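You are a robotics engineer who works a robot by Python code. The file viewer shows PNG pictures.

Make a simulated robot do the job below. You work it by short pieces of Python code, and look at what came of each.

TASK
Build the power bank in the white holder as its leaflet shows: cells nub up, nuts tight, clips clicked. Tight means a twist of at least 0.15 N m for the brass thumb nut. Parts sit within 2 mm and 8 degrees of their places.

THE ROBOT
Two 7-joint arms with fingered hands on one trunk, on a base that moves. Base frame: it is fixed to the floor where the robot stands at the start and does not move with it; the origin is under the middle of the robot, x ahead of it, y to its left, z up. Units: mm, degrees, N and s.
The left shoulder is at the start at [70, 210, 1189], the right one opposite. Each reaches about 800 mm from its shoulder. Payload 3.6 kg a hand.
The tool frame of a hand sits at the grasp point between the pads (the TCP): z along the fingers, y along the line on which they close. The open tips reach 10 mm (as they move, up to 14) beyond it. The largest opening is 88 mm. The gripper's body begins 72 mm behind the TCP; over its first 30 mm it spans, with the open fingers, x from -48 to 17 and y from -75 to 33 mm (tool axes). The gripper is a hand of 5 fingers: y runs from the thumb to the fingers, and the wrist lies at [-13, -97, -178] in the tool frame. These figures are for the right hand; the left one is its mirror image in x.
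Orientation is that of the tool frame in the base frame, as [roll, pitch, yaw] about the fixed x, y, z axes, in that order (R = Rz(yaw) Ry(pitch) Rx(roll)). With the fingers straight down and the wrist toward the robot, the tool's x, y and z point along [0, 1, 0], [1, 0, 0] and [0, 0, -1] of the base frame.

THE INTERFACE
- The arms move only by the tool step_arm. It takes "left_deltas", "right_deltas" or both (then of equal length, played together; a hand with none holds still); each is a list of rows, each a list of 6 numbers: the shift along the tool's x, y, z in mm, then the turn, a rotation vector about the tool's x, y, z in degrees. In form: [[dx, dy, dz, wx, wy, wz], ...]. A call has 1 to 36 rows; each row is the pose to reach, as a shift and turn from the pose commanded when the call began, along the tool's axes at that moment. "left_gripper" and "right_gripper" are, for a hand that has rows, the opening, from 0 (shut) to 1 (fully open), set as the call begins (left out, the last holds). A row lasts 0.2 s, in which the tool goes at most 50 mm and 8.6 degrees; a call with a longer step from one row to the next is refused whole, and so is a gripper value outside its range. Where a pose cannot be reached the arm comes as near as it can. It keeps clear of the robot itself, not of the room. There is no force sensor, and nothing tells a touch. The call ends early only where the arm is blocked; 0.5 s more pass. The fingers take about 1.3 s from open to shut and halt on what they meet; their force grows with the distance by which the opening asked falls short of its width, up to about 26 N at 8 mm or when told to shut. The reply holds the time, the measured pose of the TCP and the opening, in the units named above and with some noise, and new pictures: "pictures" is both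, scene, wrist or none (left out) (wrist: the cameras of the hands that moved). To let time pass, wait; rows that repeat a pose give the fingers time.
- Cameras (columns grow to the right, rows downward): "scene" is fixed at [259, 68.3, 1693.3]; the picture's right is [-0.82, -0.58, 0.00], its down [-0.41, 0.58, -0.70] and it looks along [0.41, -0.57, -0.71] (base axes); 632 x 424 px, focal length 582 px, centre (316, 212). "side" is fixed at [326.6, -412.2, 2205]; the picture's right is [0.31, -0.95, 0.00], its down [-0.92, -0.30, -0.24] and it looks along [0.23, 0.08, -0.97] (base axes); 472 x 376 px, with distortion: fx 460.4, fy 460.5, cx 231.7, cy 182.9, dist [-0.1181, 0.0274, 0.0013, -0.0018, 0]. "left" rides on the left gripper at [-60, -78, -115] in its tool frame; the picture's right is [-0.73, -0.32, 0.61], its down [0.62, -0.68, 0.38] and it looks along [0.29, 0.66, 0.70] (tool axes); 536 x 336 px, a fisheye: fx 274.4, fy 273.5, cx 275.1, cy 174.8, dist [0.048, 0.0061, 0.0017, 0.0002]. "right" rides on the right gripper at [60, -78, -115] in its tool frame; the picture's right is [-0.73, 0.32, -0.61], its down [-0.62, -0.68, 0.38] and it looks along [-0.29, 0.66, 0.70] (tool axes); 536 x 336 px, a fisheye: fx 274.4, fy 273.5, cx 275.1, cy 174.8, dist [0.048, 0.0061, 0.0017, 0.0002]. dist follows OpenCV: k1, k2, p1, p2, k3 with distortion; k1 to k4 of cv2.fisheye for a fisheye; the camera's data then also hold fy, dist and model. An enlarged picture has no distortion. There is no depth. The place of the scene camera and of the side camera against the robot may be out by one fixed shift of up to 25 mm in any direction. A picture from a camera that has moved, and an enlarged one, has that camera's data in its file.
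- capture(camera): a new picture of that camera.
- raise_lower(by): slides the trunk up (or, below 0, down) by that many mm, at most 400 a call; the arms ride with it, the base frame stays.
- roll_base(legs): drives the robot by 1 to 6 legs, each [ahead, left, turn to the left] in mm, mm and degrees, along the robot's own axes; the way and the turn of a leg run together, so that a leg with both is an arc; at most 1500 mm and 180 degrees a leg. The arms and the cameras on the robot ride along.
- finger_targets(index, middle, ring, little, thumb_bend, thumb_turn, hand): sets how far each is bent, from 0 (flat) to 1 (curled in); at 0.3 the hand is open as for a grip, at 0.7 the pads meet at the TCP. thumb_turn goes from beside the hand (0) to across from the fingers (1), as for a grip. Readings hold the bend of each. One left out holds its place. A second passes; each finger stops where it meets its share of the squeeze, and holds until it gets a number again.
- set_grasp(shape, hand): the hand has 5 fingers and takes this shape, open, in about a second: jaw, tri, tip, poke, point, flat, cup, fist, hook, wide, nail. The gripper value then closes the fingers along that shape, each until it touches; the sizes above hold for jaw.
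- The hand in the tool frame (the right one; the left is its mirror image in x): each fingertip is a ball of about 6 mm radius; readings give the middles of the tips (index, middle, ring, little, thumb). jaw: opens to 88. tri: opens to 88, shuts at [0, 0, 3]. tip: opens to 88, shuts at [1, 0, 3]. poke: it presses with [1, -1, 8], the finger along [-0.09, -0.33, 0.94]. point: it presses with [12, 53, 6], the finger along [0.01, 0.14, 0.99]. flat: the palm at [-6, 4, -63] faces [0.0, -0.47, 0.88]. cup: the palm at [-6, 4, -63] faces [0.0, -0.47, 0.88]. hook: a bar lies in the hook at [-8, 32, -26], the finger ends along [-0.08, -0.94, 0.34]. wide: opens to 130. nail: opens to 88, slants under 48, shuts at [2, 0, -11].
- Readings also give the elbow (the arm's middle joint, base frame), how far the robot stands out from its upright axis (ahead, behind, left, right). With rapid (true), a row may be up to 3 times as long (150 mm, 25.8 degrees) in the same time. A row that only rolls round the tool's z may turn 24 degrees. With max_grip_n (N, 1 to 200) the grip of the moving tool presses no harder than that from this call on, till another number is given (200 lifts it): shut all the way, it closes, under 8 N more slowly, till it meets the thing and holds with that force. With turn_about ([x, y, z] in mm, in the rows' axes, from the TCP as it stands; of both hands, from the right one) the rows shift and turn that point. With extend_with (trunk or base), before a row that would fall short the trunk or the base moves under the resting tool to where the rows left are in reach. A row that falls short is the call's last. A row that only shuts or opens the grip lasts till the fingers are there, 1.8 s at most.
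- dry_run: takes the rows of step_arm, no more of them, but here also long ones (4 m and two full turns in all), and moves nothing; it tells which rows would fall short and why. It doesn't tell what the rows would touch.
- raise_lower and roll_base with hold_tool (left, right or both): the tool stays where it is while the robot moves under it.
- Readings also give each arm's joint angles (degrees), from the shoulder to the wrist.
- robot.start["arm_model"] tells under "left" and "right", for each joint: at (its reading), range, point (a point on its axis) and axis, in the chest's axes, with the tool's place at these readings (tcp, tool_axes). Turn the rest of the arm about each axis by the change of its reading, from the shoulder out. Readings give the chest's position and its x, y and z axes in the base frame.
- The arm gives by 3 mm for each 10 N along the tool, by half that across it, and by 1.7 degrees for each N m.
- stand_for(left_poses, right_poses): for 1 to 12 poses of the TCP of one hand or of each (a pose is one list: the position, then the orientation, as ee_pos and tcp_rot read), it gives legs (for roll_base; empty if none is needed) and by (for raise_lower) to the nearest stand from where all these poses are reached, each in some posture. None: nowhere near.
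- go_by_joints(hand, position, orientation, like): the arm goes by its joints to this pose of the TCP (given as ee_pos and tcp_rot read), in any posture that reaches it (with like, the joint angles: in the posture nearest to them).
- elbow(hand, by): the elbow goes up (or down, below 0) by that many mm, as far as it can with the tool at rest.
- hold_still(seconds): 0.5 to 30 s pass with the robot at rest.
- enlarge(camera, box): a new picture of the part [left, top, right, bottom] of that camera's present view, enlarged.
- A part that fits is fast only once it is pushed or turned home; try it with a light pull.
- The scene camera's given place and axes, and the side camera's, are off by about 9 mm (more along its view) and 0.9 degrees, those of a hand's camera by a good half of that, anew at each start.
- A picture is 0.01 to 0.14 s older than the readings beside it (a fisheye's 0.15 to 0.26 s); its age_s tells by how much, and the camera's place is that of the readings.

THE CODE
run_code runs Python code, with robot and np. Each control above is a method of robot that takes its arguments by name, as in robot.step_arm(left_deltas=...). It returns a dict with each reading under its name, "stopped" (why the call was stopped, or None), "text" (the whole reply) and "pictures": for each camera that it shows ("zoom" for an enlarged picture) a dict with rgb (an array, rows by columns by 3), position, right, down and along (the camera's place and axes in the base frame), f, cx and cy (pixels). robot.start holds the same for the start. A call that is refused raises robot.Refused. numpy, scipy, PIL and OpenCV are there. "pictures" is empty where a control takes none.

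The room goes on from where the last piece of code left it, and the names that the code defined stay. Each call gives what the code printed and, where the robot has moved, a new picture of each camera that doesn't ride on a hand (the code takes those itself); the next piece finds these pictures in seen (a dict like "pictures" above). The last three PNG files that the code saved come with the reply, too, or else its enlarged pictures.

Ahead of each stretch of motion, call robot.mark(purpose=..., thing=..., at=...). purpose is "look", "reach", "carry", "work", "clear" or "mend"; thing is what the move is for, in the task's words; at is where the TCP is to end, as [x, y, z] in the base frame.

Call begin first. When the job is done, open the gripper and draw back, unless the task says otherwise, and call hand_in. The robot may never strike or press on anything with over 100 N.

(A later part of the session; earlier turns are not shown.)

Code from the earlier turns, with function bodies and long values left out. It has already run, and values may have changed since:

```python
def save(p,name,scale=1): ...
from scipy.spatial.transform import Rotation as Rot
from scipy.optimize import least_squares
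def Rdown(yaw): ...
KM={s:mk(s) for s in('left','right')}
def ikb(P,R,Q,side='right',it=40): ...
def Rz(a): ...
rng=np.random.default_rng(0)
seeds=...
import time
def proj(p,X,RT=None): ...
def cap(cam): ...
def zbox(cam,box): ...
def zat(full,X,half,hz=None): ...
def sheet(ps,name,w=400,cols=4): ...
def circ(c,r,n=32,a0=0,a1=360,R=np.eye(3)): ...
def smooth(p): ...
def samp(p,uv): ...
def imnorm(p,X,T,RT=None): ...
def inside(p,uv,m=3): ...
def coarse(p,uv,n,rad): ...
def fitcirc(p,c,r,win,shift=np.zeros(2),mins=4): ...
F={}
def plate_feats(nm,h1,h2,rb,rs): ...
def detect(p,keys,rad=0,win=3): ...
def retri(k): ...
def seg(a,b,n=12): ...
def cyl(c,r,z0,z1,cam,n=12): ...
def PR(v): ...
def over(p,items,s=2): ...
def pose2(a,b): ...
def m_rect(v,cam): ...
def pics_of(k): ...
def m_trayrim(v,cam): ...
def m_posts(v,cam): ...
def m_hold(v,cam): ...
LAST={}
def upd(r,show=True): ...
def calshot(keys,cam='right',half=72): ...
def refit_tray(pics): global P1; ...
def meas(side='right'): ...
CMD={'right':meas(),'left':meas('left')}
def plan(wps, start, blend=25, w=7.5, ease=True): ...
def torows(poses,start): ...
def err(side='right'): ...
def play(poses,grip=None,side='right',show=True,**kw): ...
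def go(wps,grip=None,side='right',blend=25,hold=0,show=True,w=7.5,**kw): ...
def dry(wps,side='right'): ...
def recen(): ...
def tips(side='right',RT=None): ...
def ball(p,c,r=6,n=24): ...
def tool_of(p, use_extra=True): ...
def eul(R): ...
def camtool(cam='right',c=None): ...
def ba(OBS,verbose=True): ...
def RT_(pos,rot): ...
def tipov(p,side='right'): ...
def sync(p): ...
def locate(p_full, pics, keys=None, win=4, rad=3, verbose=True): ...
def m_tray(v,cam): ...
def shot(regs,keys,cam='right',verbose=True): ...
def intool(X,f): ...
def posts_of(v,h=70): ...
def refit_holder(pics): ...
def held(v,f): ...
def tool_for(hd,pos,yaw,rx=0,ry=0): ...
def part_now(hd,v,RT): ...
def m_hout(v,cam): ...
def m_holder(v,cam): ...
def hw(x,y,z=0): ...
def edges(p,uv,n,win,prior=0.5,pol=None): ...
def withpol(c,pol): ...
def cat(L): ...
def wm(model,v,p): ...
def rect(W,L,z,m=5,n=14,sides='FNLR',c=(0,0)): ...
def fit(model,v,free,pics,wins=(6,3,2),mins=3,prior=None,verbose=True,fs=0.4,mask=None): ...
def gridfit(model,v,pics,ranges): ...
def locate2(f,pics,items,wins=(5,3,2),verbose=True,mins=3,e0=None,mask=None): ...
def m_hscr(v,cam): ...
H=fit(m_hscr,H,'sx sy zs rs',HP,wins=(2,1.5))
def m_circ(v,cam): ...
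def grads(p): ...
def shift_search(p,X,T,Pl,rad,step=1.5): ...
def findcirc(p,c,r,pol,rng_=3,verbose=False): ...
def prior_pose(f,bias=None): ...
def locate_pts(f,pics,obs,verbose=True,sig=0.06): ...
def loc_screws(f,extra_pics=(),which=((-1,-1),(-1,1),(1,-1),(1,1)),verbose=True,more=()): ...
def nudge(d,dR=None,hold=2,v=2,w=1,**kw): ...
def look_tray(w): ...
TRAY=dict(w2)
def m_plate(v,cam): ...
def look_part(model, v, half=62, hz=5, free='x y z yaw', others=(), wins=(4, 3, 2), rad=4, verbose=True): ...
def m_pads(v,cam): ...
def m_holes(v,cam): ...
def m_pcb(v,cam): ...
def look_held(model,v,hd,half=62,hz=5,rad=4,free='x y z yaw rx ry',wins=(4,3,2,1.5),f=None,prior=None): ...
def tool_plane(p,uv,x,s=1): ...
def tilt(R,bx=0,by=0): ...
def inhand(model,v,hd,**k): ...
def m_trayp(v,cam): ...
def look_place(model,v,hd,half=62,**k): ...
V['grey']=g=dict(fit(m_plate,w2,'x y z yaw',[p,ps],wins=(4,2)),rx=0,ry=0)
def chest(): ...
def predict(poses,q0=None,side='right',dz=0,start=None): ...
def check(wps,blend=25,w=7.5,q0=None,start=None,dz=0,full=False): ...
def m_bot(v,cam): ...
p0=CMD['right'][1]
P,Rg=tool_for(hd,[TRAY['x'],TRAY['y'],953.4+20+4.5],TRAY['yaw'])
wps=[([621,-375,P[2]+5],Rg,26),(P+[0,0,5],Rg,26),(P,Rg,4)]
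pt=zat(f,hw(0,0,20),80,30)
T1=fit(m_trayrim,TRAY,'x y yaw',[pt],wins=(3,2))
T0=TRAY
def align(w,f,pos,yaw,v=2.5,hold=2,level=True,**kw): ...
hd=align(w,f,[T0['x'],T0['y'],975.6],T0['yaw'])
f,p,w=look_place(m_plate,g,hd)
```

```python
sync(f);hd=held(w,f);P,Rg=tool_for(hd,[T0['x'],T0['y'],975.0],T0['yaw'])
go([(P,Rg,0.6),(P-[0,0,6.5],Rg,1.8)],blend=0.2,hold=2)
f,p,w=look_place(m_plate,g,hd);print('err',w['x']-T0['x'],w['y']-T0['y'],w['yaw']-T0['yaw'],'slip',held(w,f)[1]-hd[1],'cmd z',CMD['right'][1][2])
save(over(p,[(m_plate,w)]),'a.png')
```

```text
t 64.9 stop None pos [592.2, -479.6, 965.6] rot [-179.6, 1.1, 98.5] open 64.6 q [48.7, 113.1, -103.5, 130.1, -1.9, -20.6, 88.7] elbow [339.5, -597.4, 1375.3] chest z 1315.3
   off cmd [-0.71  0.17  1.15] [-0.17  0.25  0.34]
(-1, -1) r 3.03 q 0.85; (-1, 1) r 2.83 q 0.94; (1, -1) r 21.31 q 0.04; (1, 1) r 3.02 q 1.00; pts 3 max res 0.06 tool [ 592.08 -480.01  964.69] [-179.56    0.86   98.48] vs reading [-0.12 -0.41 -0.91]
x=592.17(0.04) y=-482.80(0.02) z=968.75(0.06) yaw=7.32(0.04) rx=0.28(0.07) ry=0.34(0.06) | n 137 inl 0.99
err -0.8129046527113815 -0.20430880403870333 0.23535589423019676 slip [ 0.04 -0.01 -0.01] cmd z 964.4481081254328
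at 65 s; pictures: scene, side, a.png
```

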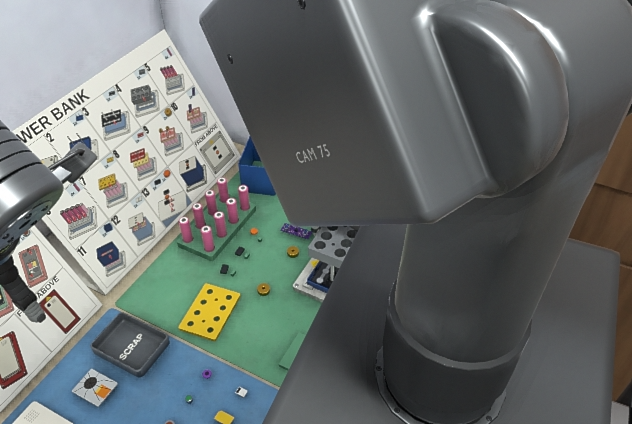

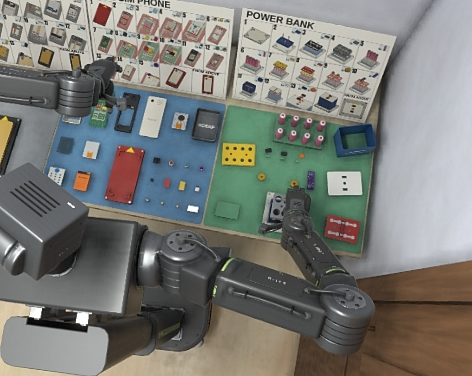

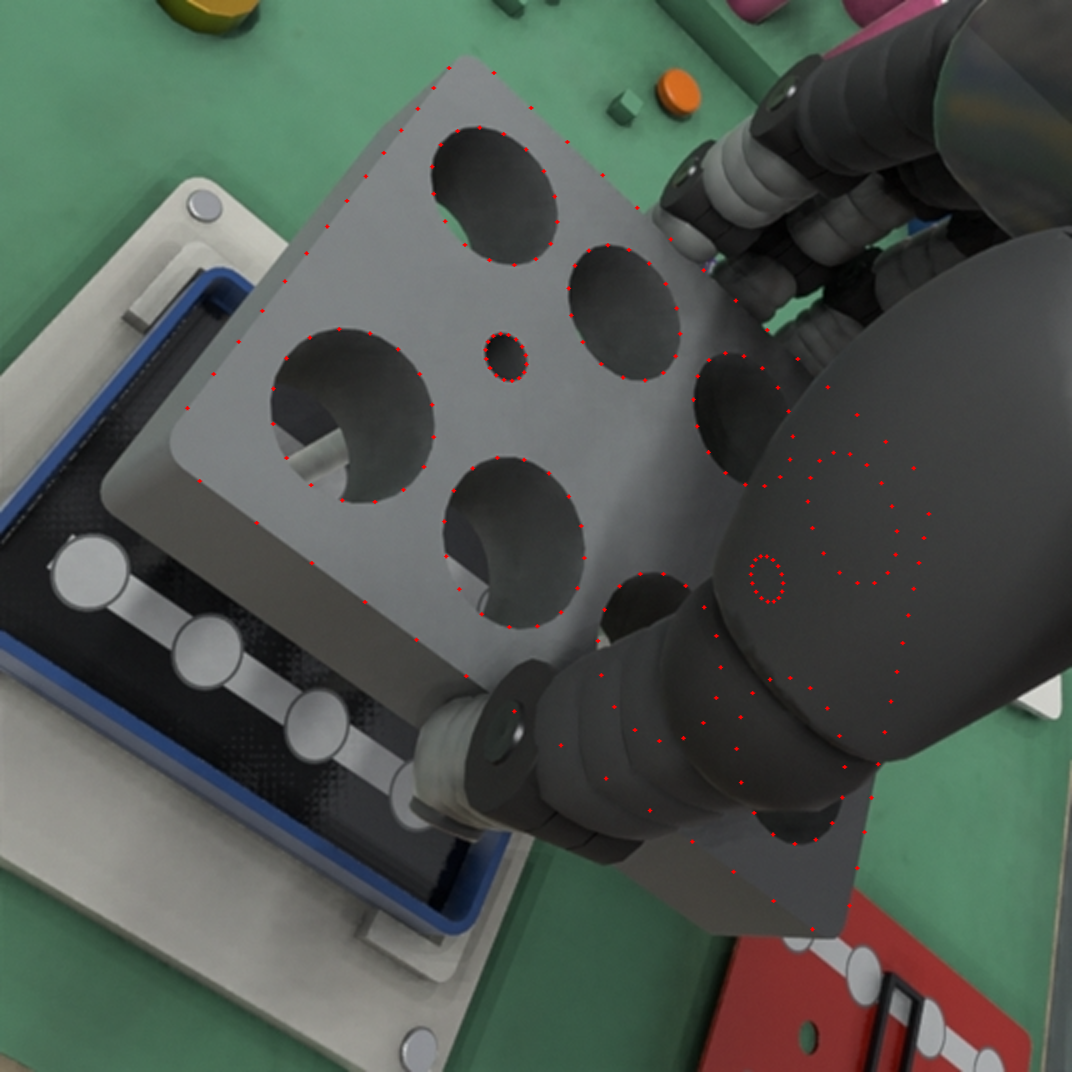

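```python
sync(f);hd=held(w,f);P,Rg=tool_for(hd,[T0['x']-0.2,T0['y'],908.0],T0['yaw']);p0=CMD['right'][1]
wps=[([P[0],P[1],p0[2]-6],Rg,4),(P,Rg,10)];check(wps,1)
go(wps,blend=1,hold=2)
f,p,w=look_place(m_plate,g,hd);print('err',w['x']-T0['x'],w['y']-T0['y'],w['yaw']-T0['yaw'],'slip',held(w,f)[1]-hd[1],'cmd z',CMD['right'][1][2])
pt=zat(f,hw(0,0,20),72,20);pt['extra']=f['extra']
def m_rimNL(v,cam): return cat([rect(v['W'],v['L'],v['h'],sides='NL',n=24)])
T1=fit(m_rimNL,TRAY,'x y yaw',[pt],wins=(3,2))
save(over(pt,[(m_plate,w),(m_rimNL,T1)]),'a.png')
```

```text
rows 8 min|q6| 21 max step 3 margin 14 err 0.0 end q [  61.  103. -122.  121.  -19.  -23.  103.] elbow [ 369. -603. 1324.]
t 67.0 stop None pos [591.5, -481.0, 905.4] rot [-179.8, 1.5, 98.4] open 63.9 q [60.9, 103.7, -122.0, 121.6, -19.2, -23.6, 102.8] elbow [364.8, -602.8, 1328.9] chest z 1315.3
   off cmd [-1.23 -1.17  1.47] [-0.36  0.05  0.16]
(-1, -1) r 3.02 q 0.40; (-1, 1) r 2.84 q 0.88; (1, -1) r 2.90 q 0.00; (1, 1) r 3.03 q 0.81; pts 2 max res 0.01 tool [ 592.41 -480.25  904.03] [-179.7     1.43   98.47] vs reading [ 0.91  0.75 -1.37]
x=592.48(0.06) y=-482.64(0.02) z=908.05(0.07) yaw=7.43(0.04) rx=0.01(0.07) ry=0.07(0.07) | n 121 inl 0.96
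err -0.5049321942708502 -0.04381003972571307 0.35310929870218377 slip [0.36 0.04 0.06] cmd z 903.9286142266278
x=592.75(0.03) y=-482.59(0.03) yaw=7.06(0.05) | n 45 inl 0.98
at 67 s; pictures: scene, side, a.png
```

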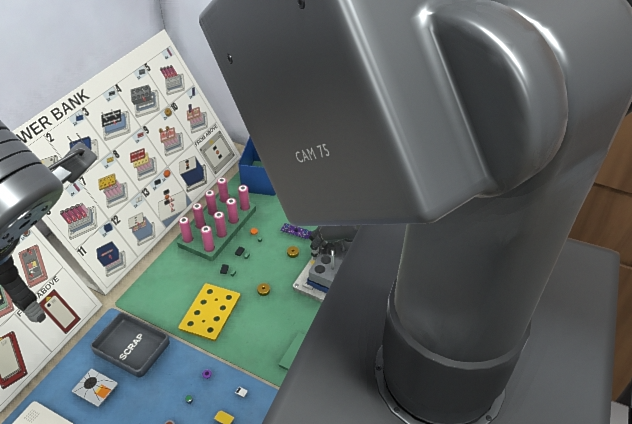

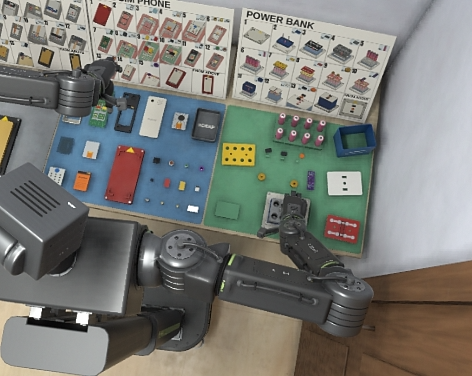

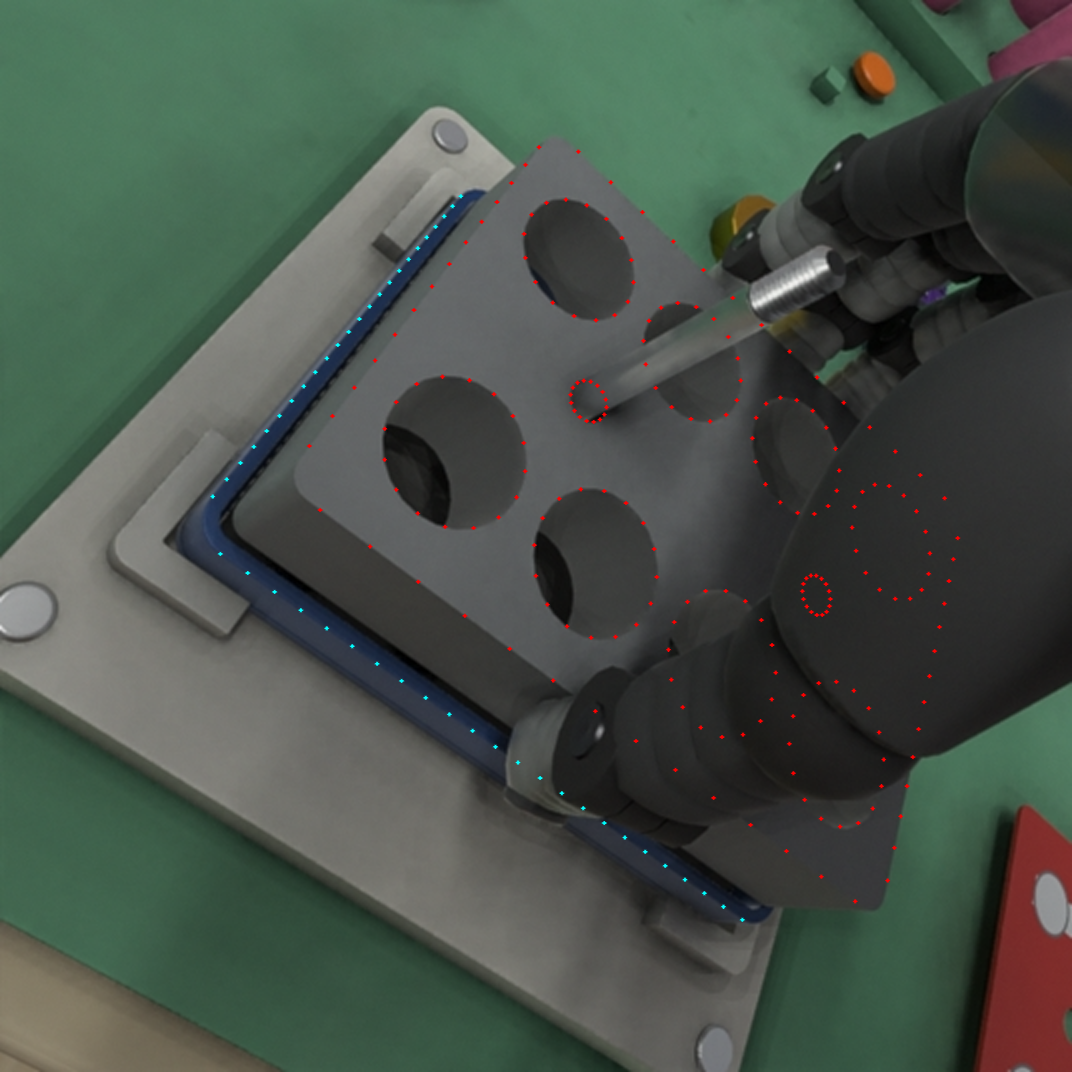

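```python
sync(f);hd=held(w,f);P,Rg=tool_for(hd,[T1['x']+0.1,T1['y'],906.0],T1['yaw'])
go([(P,Rg,2),(P-[0,0,8.0],Rg,2.2)],blend=0.5,hold=2)
f,p,w=look_place(m_plate,g,hd);print('err',w['x']-T1['x'],w['y']-T1['y'],w['yaw']-T1['yaw'],'slip',held(w,f)[1]-hd[1],'cmd z',CMD['right'][1][2])
pt=zat(f,hw(0,0,20),72,20);pt['extra']=f['extra']
save(over(pt,[(m_plate,w),(m_rimNL,T1)]),'a.png')
```

```text
t 68.7 stop None pos [593.5, -479.8, 894.0] rot [180.0, 1.9, 98.0] open 63.7 q [62.3, 101.5, -124.9, 120.4, -22.1, -25.5, 106.3] elbow [374.8, -601.4, 1316.3] chest z 1315.3
   off cmd [0.69 0.4  0.02] [-0.43 -0.29 -0.1 ]
(-1, -1) r 2.99 q 0.31; (-1, 1) r 2.87 q 0.81; (1, -1) r 2.90 q 0.00; (1, 1) r 3.01 q 0.73; pts 2 max res 0.00 tool [ 593.48 -479.03  893.27] [-179.92    1.81   97.95] vs reading [-0.02  0.77 -0.73]
x=593.36(0.05) y=-481.58(0.03) z=897.44(0.07) yaw=6.98(0.04) rx=-0.27(0.07) ry=-0.24(0.07) | n 121 inl 0.93
err 0.6033292589689836 1.0152856451103958 -0.0839710131361846 slip [-0.15 -0.16 -0.14] cmd z 893.9845605886014
at 69 s; pictures: scene, side, a.png
```

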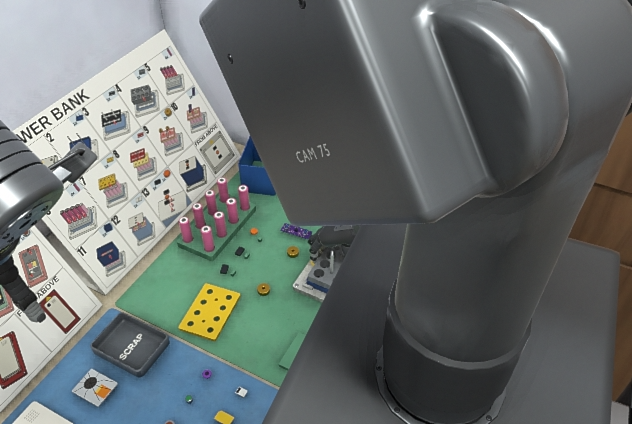

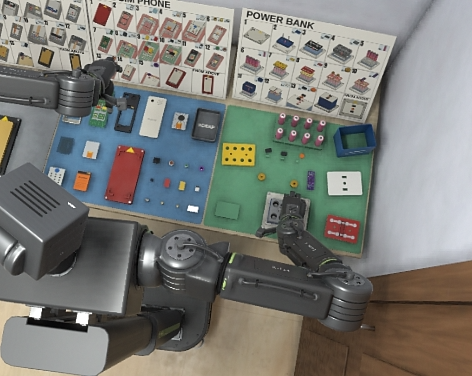

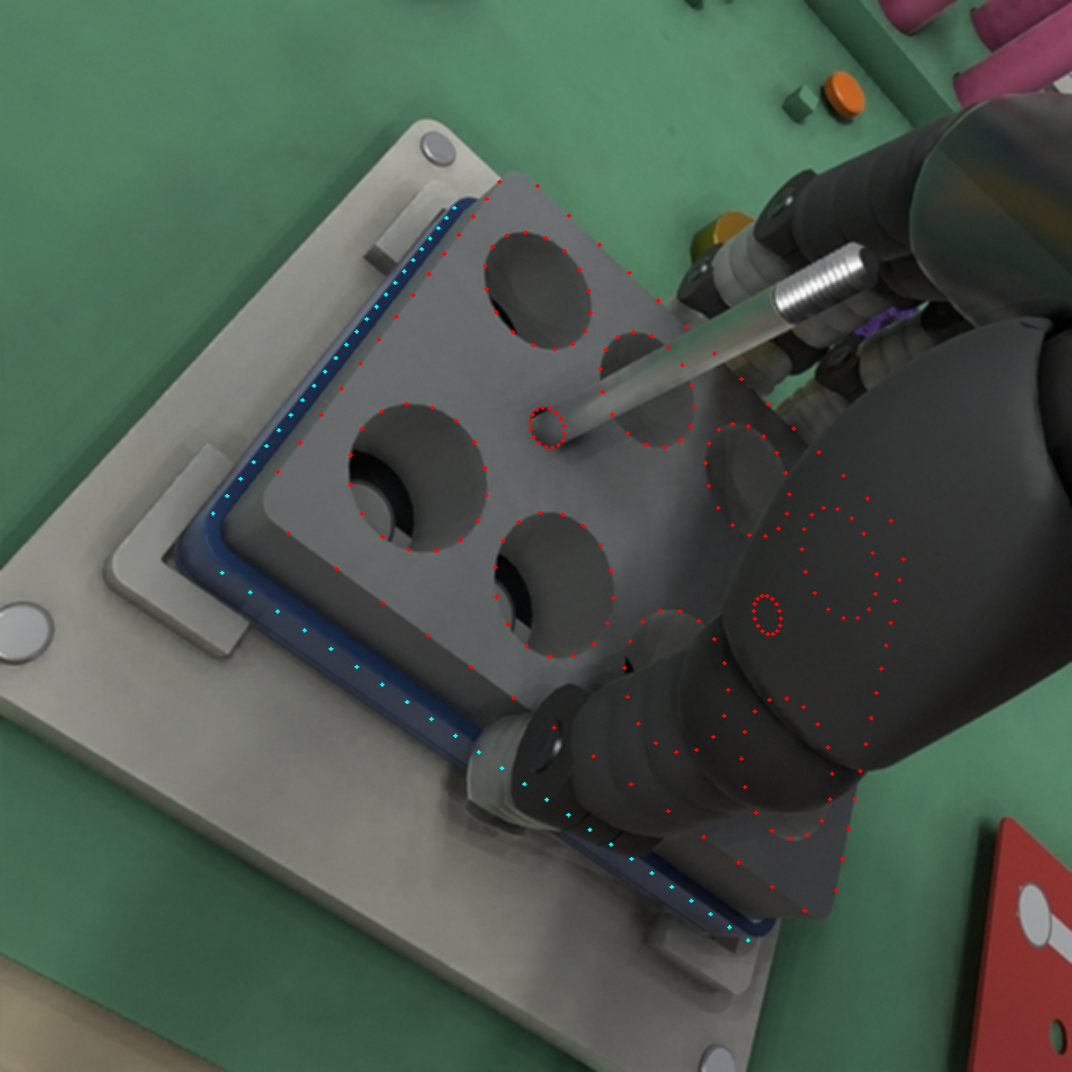

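```python
def family(pos,R,dz=0,dxy=(0,0)):
    Rc,c=chest();c=c+[dxy[0],dxy[1],dz];q=np.array(LAST['right_joint angles'])
    S=np.r_[seeds,q+rng.normal(0,25,(150,7))];rg=KM['right'][5];S=np.clip(S,rg[:,0],rg[:,1])
    Q,e,pts=ikb(Rc.T@(np.array(pos,float)-c),Rc.T@R,S);ok=(e<0.5)&(Q[:,5]<0);Q=Q[ok];E=pts[ok,3]@Rc.T+c
    o=np.argsort(E[:,0]);last=None
    for i in o:
        if last is None or np.linalg.norm(E[i]-last)>45: print('  ',Q[i].round(0),E[i].round(0),'margin %.0f'%np.minimum(Q[i]-rg[:,0],rg[:,1]-Q[i]).min());last=E[i]
for dz in(0,-60):
    for yw in(7,29):
        print('dz',dz,'yaw',yw);family([585,-482,955],Rdown(yw),dz)
print('rack');family([820,-400,922],Rdown(7))
```

```text
dz 0 yaw 7
   [ 123.  147. -138.  129.   52.  -51.   -1.] [ 199. -516. 1163.] margin 0
   [ 114.  139. -138.  129.   50.  -42.    8.] [ 209. -545. 1205.] margin 8
   [-36.  14.  49. 129.  50. -73. -21.] [ 219. -420. 1067.] margin 8
   [ 105.  132. -137.  129.   46.  -34.   20.] [ 228. -570. 1247.] margin 10
   [-29.   8.  52. 129.  47. -80. -27.] [ 238. -387. 1044.] margin 1
   [ 100.  129. -136.  129.   43.  -31.   26.] [ 238. -577. 1263.] margin 11
   [-28.   7.  53. 129.  47. -81. -28.] [ 242. -381. 1041.] margin 0
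   [  94.  125. -134.  129.   38.  -28.   34.] [ 252. -585. 1283.] margin 13
   [  82.  120. -128.  129.   25.  -23.   52.] [ 281. -596. 1316.] margin 15
   [  65.  115. -118.  129.    6.  -20.   77.] [ 314. -600. 1347.] margin 15
   [  44.  112. -103.  129.  -15.  -21.  103.] [ 351. -599. 1373.] margin 15
   [ 17. 111. -83. 129. -32. -25. 127.] [ 394. -590. 1396.] margin 15
dz 0 yaw 29
   [ 127.  146. -135.  122.   74.  -57.  -34.] [ 215. -519. 1153.] margin 1
   [ 118.  139. -135.  122.   77.  -48.  -31.] [ 220. -547. 1194.] margin 8
   [-39.  23.  49. 122.  67. -74. -41.] [ 227. -465. 1090.] margin 7
   [ 112.  134. -135.  122.   79.  -41.  -29.] [ 229. -562. 1222.] margin 12
   [-36.  21.  50. 122.  66. -77. -42.] [ 232. -453. 1079.] margin 4
   [ 107.  131. -134.  122.   80.  -36.  -28.] [ 237. -572. 1242.] margin 13
   [-33.  18.  51. 122.  64. -81. -44.] [ 240. -439. 1067.] margin 0
   [ 102.  128. -133.  122.   81.  -32.  -26.] [ 245. -579. 1259.] margin 14
   [  80.  118. -124.  122.   85.  -16.  -21.] [ 289. -597. 1320.] margin 22
   [  50.  112. -105.  122.   71.   -1.   -0.] [ 342. -599. 1368.] margin 22
dz -60 yaw 7
   [ 120.  145. -127.  136.   59.  -58.    2.] [ 199. -527. 1121.] margin 2
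   [ 110.  140. -125.  136.   59.  -50.    8.] [ 202. -549. 1163.] margin 7
   [  99.  134. -122.  136.   57.  -41.   16.] [ 214. -567. 1208.] margin 8
   [-39.  21.  54. 136.  56. -78. -12.] [ 221. -459. 1030.] margin 3
   [  94.  132. -121.  136.   55.  -38.   20.] [ 221. -573. 1226.] margin 8
   [-38.  20.  54. 136.  55. -80. -13.] [ 224. -454. 1024.] margin 1
   [  91.  131. -119.  136.   54.  -36.   23.] [ 227. -577. 1238.] margin 8
   [-37.  19.  55. 136.  55. -81. -13.] [ 227. -449. 1019.] margin 0
   [  88.  130. -118.  136.   53.  -33.   25.] [ 232. -580. 1249.] margin 8
   [  72.  126. -110.  136.   44.  -25.   40.] [ 259. -587. 1293.] margin 8
   [  57.  123. -102.  136.   29.  -20.   59.] [ 289. -589. 1328.] margin 8
   [ 41. 122. -92. 136.   5. -17.  87.] [ 322. -585. 1359.] margin 8
   [ 23. 122. -82. 136. -21. -18. 119.] [ 359. -575. 1385.] margin 8
   [  7. 124. -73. 136. -40. -23. 142.] [ 399. -561. 1406.] margin 8
   [ 123.   28.  127.  136.  -58.  -68. -168.] [ 608. -411. 1383.] margin 4
dz -60 yaw 29
   [ 120.  141. -124.  128.   80.  -60.  -28.] [ 214. -540. 1129.] margin 6
   [ 129.  147. -125.  128.   76.  -69.  -30.] [ 218. -517. 1088.] margin 0
   [ 104.  134. -121.  128.   84.  -45.  -25.] [ 222. -568. 1195.] margin 13
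   [-43.  29.  55. 128.  73. -77. -32.] [ 227. -495. 1057.] margin 4
   [  94.  130. -118.  128.   87.  -37.  -24.] [ 233. -579. 1229.] margin 16
   [-40.  27.  56. 128.  72. -81. -34.] [ 234. -484. 1042.] margin 0
   [  84.  127. -114.  128.   90.  -30.  -24.] [ 247. -585. 1260.] margin 16
   [  69.  124. -107.  128.   95.  -21.  -25.] [ 271. -590. 1300.] margin 16
   [ 52. 122. -97. 128. 105. -11. -31.] [ 303. -589. 1338.] margin 16
rack
   [  5.  33.   7.  94.  32. -65.   2.] [ 436. -453. 1064.] margin 16
   [  8.  21.  17.  94.  25. -71. -10.] [ 440. -399. 1039.] margin 10
   [  4.  44.  -4.  94.  37. -58.  13.] [ 441. -494. 1096.] margin 23
   [ 10.  16.  23.  94.  21. -73. -16.] [ 446. -372. 1032.] margin 8
   [  6.  51. -12.  94.  39. -54.  19.] [ 448. -515. 1121.] margin 27
   [ 14.   8.  30.  94.  16. -76. -25.] [ 457. -331. 1028.] margin 5
   [ 10.  58. -22.  94.  42. -49.  27.] [ 459. -534. 1152.] margin 32
   [ 15.   6.  32.  94.  14. -77. -27.] [ 461. -321. 1028.] margin 4
   [ 10.  59. -24.  94.  42. -48.  29.] [ 461. -537. 1157.] margin 33
   [ 16.   4.  34.  94.  13. -77. -30.] [ 465. -312. 1029.] margin 4
   [ 18.  65. -38.  94.  43. -43.  36.] [ 474. -548. 1186.] margin 38
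   [ 21.  -2.  42.  94.   7. -79. -38.] [ 481. -276. 1036.] margin 2
   [ 26.  68. -49.  94.  43. -40.  41.] [ 483. -552. 1204.] margin 41
   [ 51.  72. -82.  94.  42. -33.  53.] [ 505. -554. 1243.] margin 48
   [ 34. -13.  60.  94.  -5. -79. -56.] [ 522. -216. 1071.] margin 2
   [  73.   72. -109.   94.   40.  -29.   63.] [ 522. -549. 1270.] margin 38
   [ 42. -16.  71.  94. -12. -78. -65.] [ 546. -193. 1098.] margin 3
   [  94.   67. -137.   94.   32.  -23.   80.] [ 546. -535. 1303.] margin 10
at 69 s; pictures: none, as the robot has not moved
```

```python
sync(f);robot.mark(purpose='clear',thing='grey cell spacer',at=[600,-480,968])
upd(robot.set_grasp(shape='tri',hand='right'));print(LAST['right_fingertips'])
p0=CMD['right'][1]
go([(p0+[0,0,45],None,25),(p0+[25,8,78],Rdown(7),25)],blend=12,hold=0)
upd(robot.elbow(hand='right',by=-100))
time.sleep(0.3);f=cap('right');obs=loc_screws(f);pt=zat(f,hw(0,0,20),72,20);pt['extra']=f['extra']
w=fit(m_plate,dict(g,x=593,y=-482.2,z=896.3,yaw=7,rx=0,ry=0),'x y z yaw rx ry',[pt],wins=(5,3,2));GREY=w
T1=fit(m_rimNL,TRAY,'x y yaw',[pt],wins=(3,2))
save(over(pt,[(m_plate,w),(m_rimNL,T1)]),'a.png')
def m_cell(v,cam):
    # origin at the middle of the top face
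    a=np.degrees(np.arctan2(cam[1],cam[0]));L=[withpol(circ((0,0,0),v['rw'],24),(0,-1,-0.6))]
    d=np.hypot(cam[0],cam[1]);bb=np.arccos(v['r']/d);ar=np.radians(a)
    for s in(1,-1):
        x,y=v['r']*np.cos(ar+s*bb),v['r']*np.sin(ar+s*bb);L.append(seg((x,y,-4),(x,y,-v.get('vis',62)),20))
    if v.get('bot'): L.append(circ((0,0,-v['len']),v.get('rbot',v['r']),14,a-70,a+70))
    return cat(L)
CELLS={}
for k in('cN1','cN2','cN3','cN4','cF1','cF2','cF3','cF4'):
    c=F[k][0];nm='cellsL' if k[2] in'12' else 'cellsR'
    CELLS[k]=fit(m_cell,dict(x=c[0],y=c[1],z=c[2],r=9.0,rw=7.0,vis=48,len=65),'x y z r rw',pics_of(nm),wins=(3,2))
```

```text
t 69.6 stop None pos [602.3, -477.0, 900.3] rot [180.0, 2.4, 99.1] open 86.2 q [61.6, 102.2, -122.9, 120.6, -20.6, -24.4, 103.7] elbow [373.8, -601.8, 1323.4] chest z 1317.4
[[7.5, 47.6, 2.4], [-8.5, 49.1, 3.2], [-22.4, -0.1, -41.9], [-30.9, -6.2, -47.8], [1.4, -57.3, -0.4]]
t 71.8 stop None pos [619.3, -471.4, 970.8] rot [-179.9, -0.2, 96.9] open 82.2 q [46.6, 110.3, -97.3, 128.8, 7.3, -21.9, 84.7] elbow [356.5, -598.7, 1367.9] chest z 1316.2
   off cmd [ 0.82 -0.37 -0.47] [ 0.19  0.12 -0.1 ]
t 73.4 stop None pos [618.8, -471.8, 970.8] rot [-179.9, -0.2, 97.0] open 82.2 q [102.4, 122.9, -134.0, 128.3, 43.2, -35.0, 30.8] elbow [269.6, -587.0, 1265.1] chest z 1318.9
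(-1, 1) r 2.81 q 1.00; (1, -1) r 2.89 q 0.42; (1, 1) r 3.04 q 1.00; pts 2 max res 0.00 tool [ 618.17 -472.74  970.9 ] [-179.87   -0.19   96.99] vs reading [-0.63 -0.94  0.1 ]
x=592.08(0.12) y=-481.39(0.12) z=898.07(0.39) yaw=6.84(0.13) rx=1.92(0.25) ry=2.01(0.40) | n 61 inl 0.56
x=593.03(0.08) y=-482.49(0.05) yaw=6.97(0.09) | n 17 inl 0.82
x=814.02(0.04) y=-394.43(0.02) z=926.40(0.05) r=9.15(0.02) rw=7.01(0.02) | n 192 inl 0.98
x=818.97(0.04) y=-434.23(0.02) z=926.36(0.05) r=9.19(0.02) rw=7.01(0.02) | n 192 inl 0.98
x=823.83(0.04) y=-473.94(0.02) z=926.45(0.05) r=9.18(0.02) rw=7.00(0.02) | n 192 inl 0.99
x=828.72(0.04) y=-513.68(0.03) z=926.49(0.06) r=9.15(0.02) rw=7.00(0.02) | n 192 inl 1.00
x=861.82(0.04) y=-388.55(0.02) z=926.33(0.05) r=9.09(0.02) rw=6.99(0.02) | n 186 inl 0.92
x=866.72(0.05) y=-428.33(0.02) z=926.34(0.06) r=9.10(0.02) rw=6.99(0.02) | n 185 inl 0.91
x=871.60(0.05) y=-468.03(0.03) z=926.42(0.06) r=9.11(0.02) rw=6.99(0.02) | n 188 inl 0.91
x=876.53(0.05) y=-507.79(0.03) z=926.46(0.06) r=9.09(0.02) rw=7.00(0.03) | n 187 inl 0.89
at 73 s; pictures: scene, side, a.png
```

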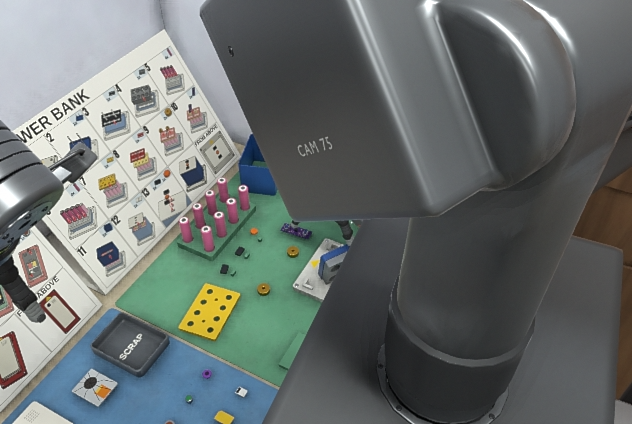

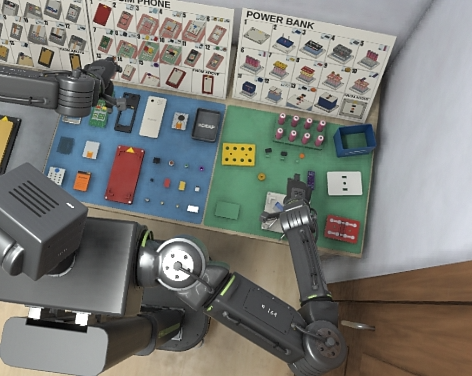

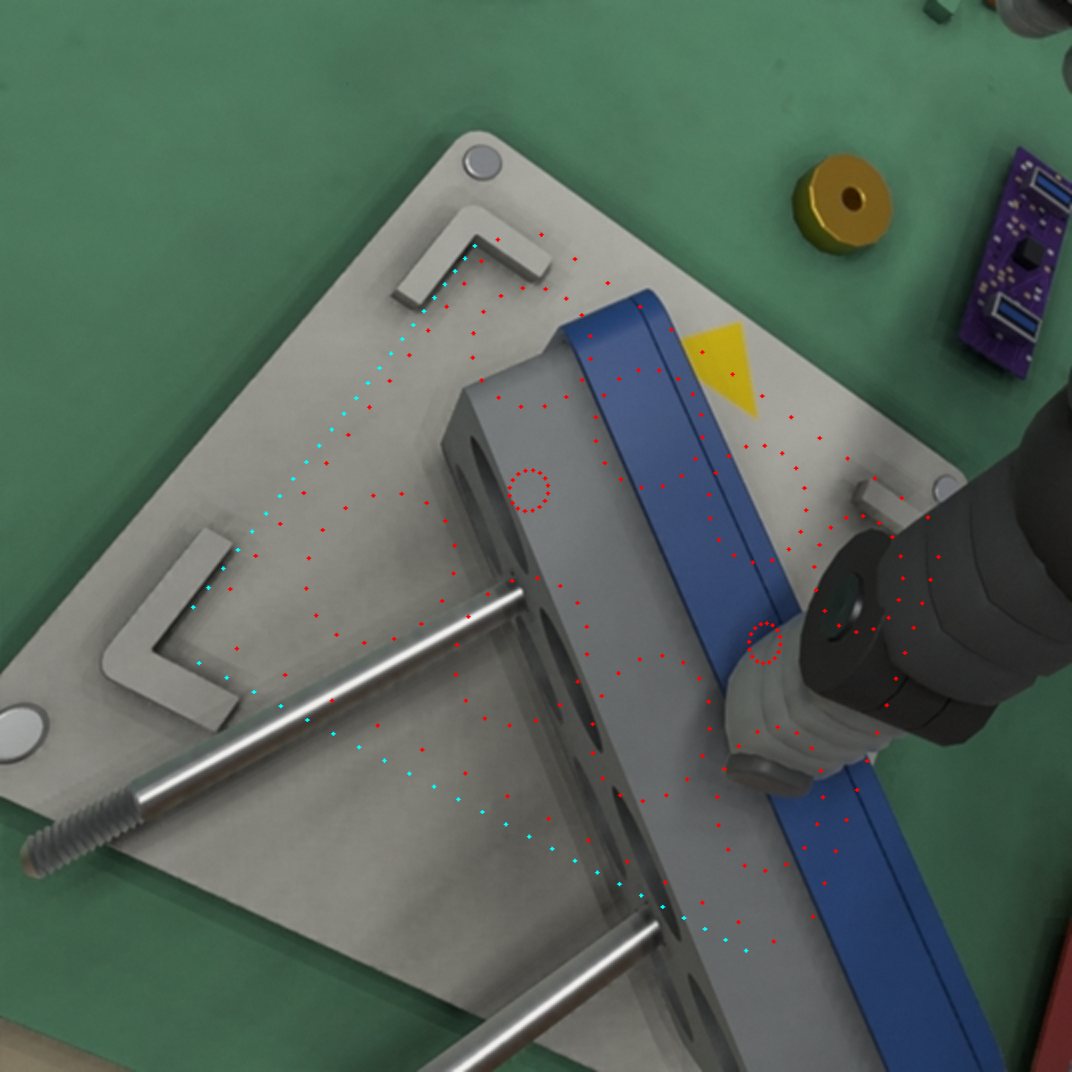

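```python
fs=cap('scene');fd=cap('side');c=hw(-10,-10,30)
ps=zat(fs,c,95,45);pd=zat(fd,c,95,45);pt=zat(f,c,85,40);pt['extra']=f['extra']
save(f,'a.png',2);sheet([ps,pd],'b.png',900,2);save(pt,'c.png',2)
```

```text
at 73 s; pictures: a.png, b.png, c.png
```

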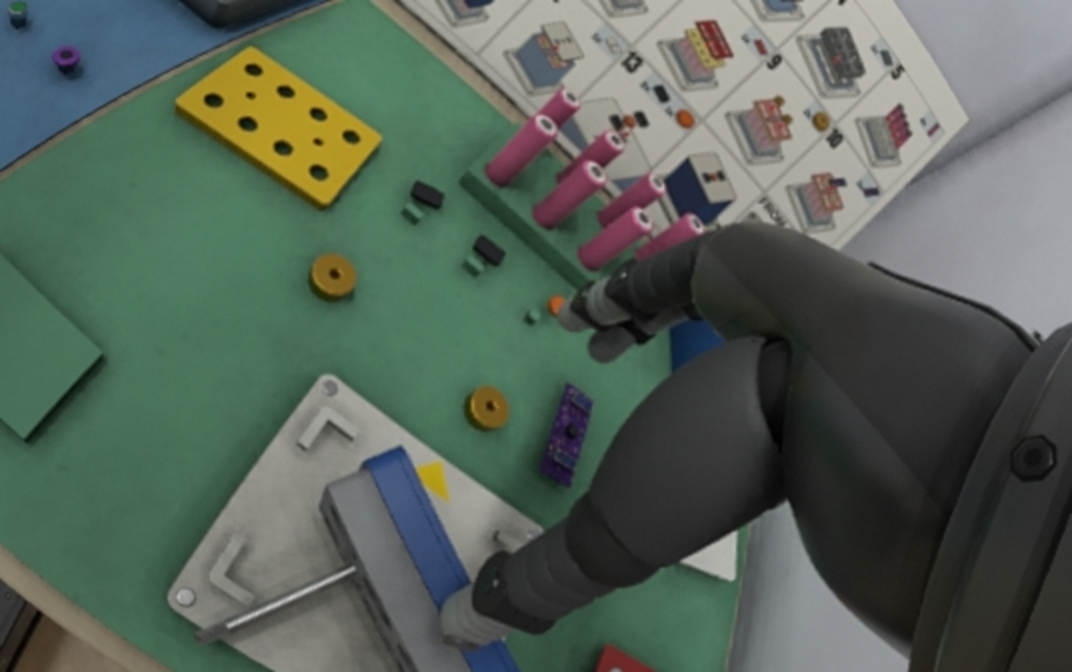

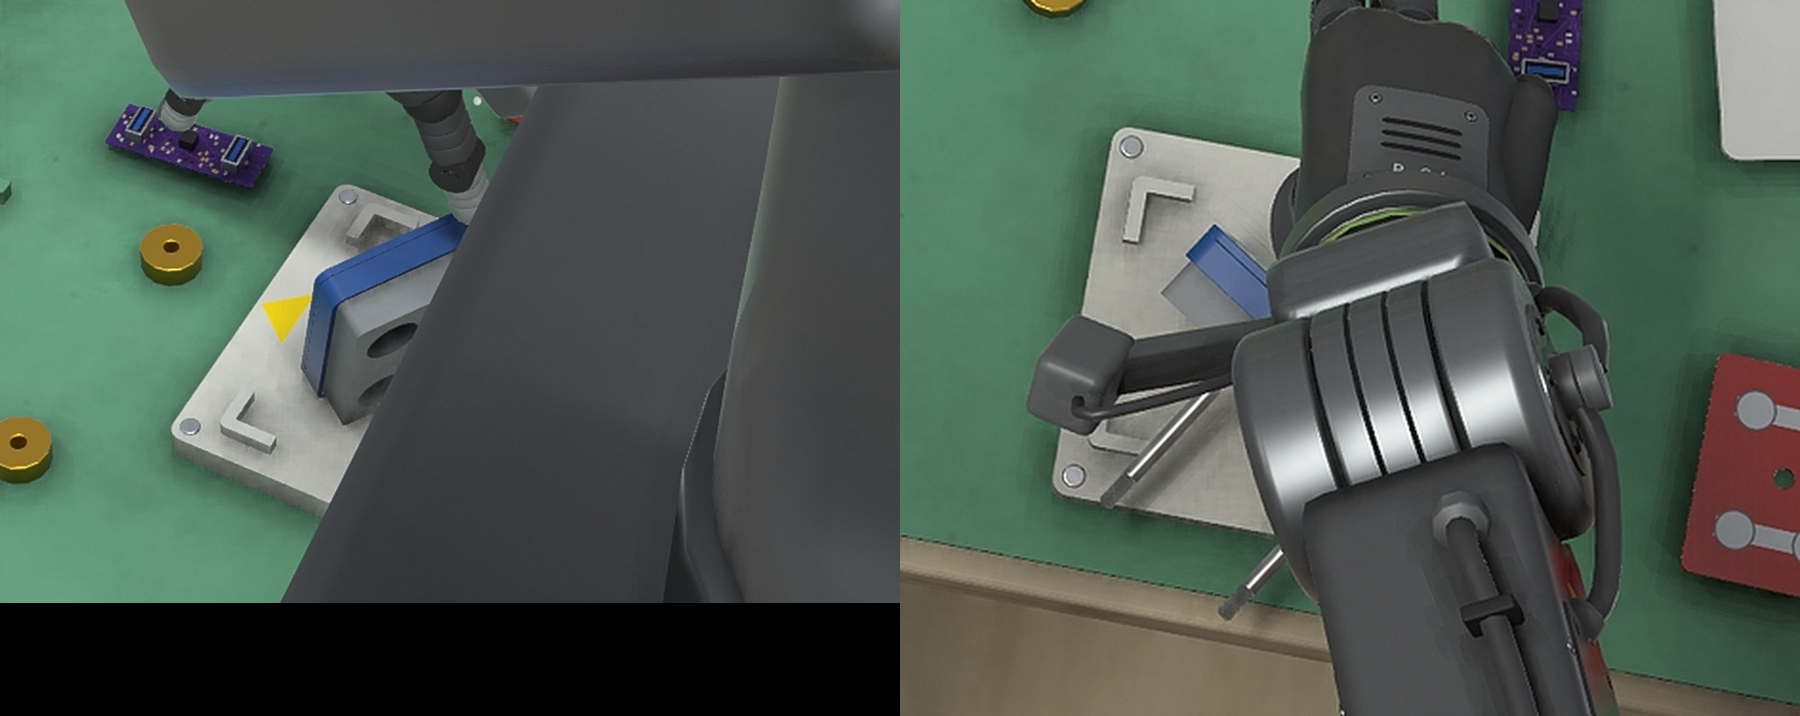

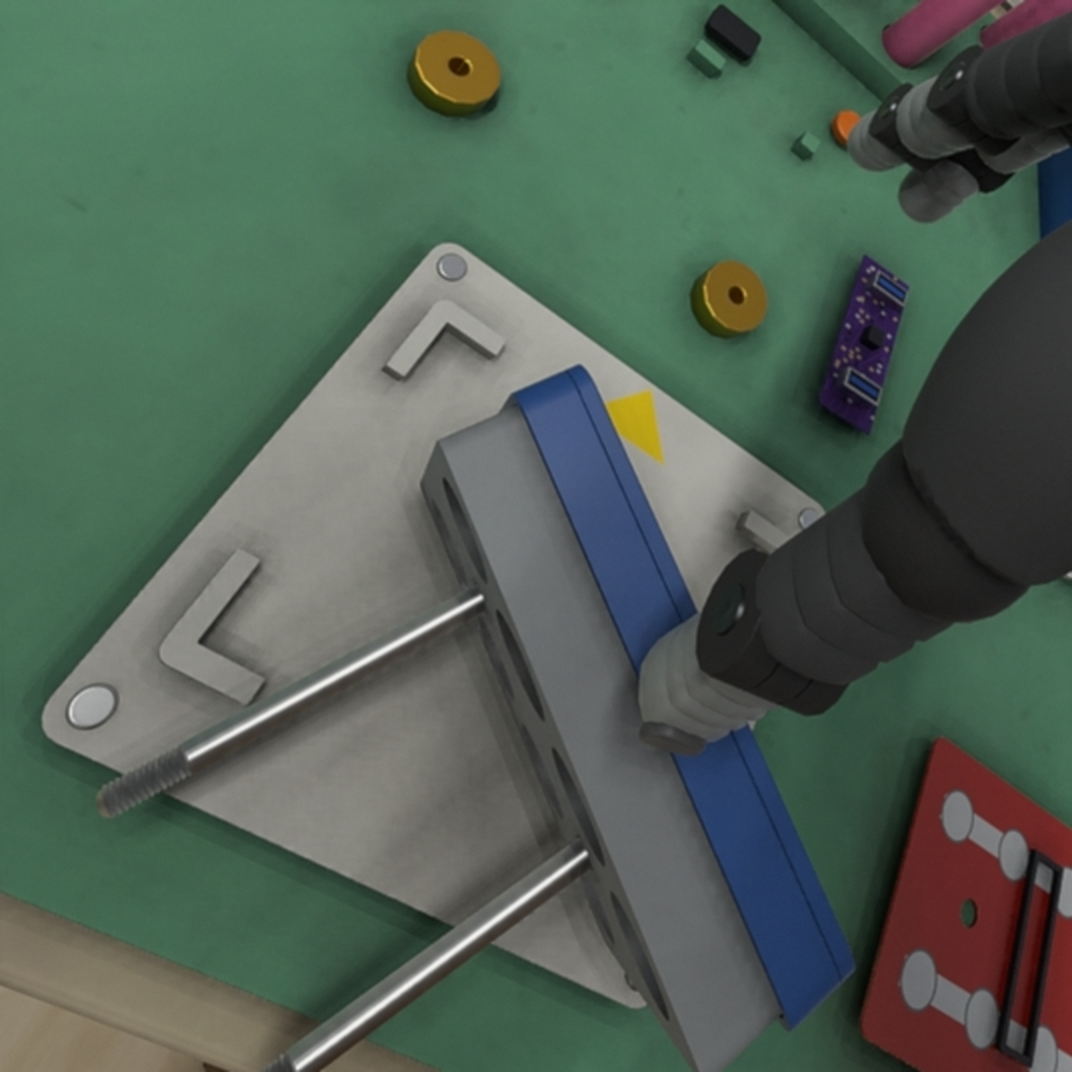

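```python
sc_=900/472
pts=[(pt,(0,23,80.5),(105,800),2),(pd,(0,23,80.5),(210,500),sc_),(pd,(0,-23,80.5),(328,612),sc_),(pt,(0,23,23.5),(480,598),2),(pt,(0,-23,23.5),(583,853),2),(pt,(35.5,49,0),(586,370),2),(pt,(35.5,-49,0),(853,968),2),(pt,(35.5,-49,11.7),(790,1028),2)]
R0=Rz(-25)@Rot.from_euler('y',-90,degrees=True).as_matrix()
def res(x):
    R=Rot.from_rotvec(x[:3]).as_matrix()@R0;return np.concatenate([proj(p,R@np.array(X)+x[3:])[0]-((np.array(uv)+.5)/s-.5) for p,X,uv,s in pts])
s=least_squares(res,[0,0,0,600,-490,908]);print(s.fun)
Rk=Rot.from_rotvec(s.x[:3]).as_matrix()@R0;tk=s.x[3:]
# local frame turned so that Euler angles stay small
Q0=Rot.from_euler('y',-90,degrees=True).as_matrix()
def m_side(v,cam):
    cam=Q0.T@cam;g0=v['gz']
    L=[cyl((0,s_*23),2.45,g0+3,68,cam) for s_ in(1,-1)]
    L+=[seg((36,-45,0),(36,45,0),16),seg((36,-45,11.7),(36,45,11.7),16)]
    X,T,Pl=cat(L);return X@Q0.T,T@Q0.T
def m_sideg(v,cam):
    g0=v['gz'];X,T,Pl=cat([seg((33.6+v.get('gx',0),-44,g0),(33.6+v.get('gx',0),44,g0),20)]);return X@Q0.T,T@Q0.T
e=eul(Rk@Q0.T);K=dict(x=tk[0],y=tk[1],z=tk[2],rx=e[0],ry=e[1],yaw=e[2],gz=23.5);print(K)
ps['rgb'].shape
K=fit(m_side,K,'x y z rx ry yaw',[pt,pd,ps],wins=(6,4,2),prior=dict(x=1.5,y=1.5,z=1.5));K=fit(m_sideg,K,'gz',[pt],wins=(8,4,2))
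Rk=PR(K)[0]@Q0;tk=PR(K)[1];print(Rk)
for nm,X in dict(tipL=(0,23,80.5),tipR=(0,-23,80.5),bL=(-36,46,0),bR=(-36,-46,0),rimL=(-36,46,11.7),rimR=(-36,-46,11.7),gL=(-33.6,45,K['gz']),gR=(-33.6,-45,K['gz']),topL=(36,46,0)).items():
    Xw=Rk@np.array(X)+tk;print(nm,Xw,'holder frame',PR(H)[0].T@(Xw-PR(H)[1]))
save(over(pt,[(m_side,K),(m_sideg,K)]),'a.png');sheet([over(ps,[(m_side,K),(m_sideg,K)]),over(pd,[(m_side,K),(m_sideg,K)])],'b.png',900,2)
```

```text
[-0.14  0.76 -2.17  2.17 -3.09  2.62  3.28 -0.41  2.9  -1.    0.06  0.24 -0.67 -0.72 -1.3   0.1 ]
{'x': np.float64(587.4860445790938), 'y': np.float64(-497.2246709148239), 'z': np.float64(910.3575378244702), 'rx': np.float64(-4.220054268145115), 'ry': np.float64(-12.877259936178437), 'yaw': np.float64(-26.743316266224877), 'gz': 23.5}
x=588.26(0.17) y=-497.93(0.14) z=910.92(0.33) rx=1.26(0.33) ry=-14.52(0.43) yaw=-25.83(0.08) | n 135 inl 0.66
gz=24.42(0.03) | n 19 inl 1.00
[[-0.24  0.43 -0.87]
 [ 0.09  0.9   0.42]
 [ 0.97  0.02 -0.25]]
tipL [ 528.02 -443.23  891.23] holder frame [-59.57  46.74  18.88]
tipR [ 508.22 -484.73  890.25] holder frame [-84.32   7.98  17.9 ]
bL [ 616.54 -459.64  877.06] holder frame [26.26 19.6   4.71]
bR [ 576.92 -542.66  875.11] holder frame [-23.22 -57.93   2.75]
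rimL [ 606.34 -454.71  874.12] holder frame [16.75 25.75  1.77]
rimR [ 566.73 -537.72  872.17] holder frame [-32.74 -51.78  -0.18]
gL [ 594.26 -450.03  873.24] holder frame [ 5.33 31.87  0.88]
gR [ 555.51 -531.24  871.33] holder frame [-43.08 -43.97  -1.02]
topL [ 599.61 -453.2   946.74] holder frame [10.25 28.07 74.39]
at 73 s; pictures: a.png, b.png
```

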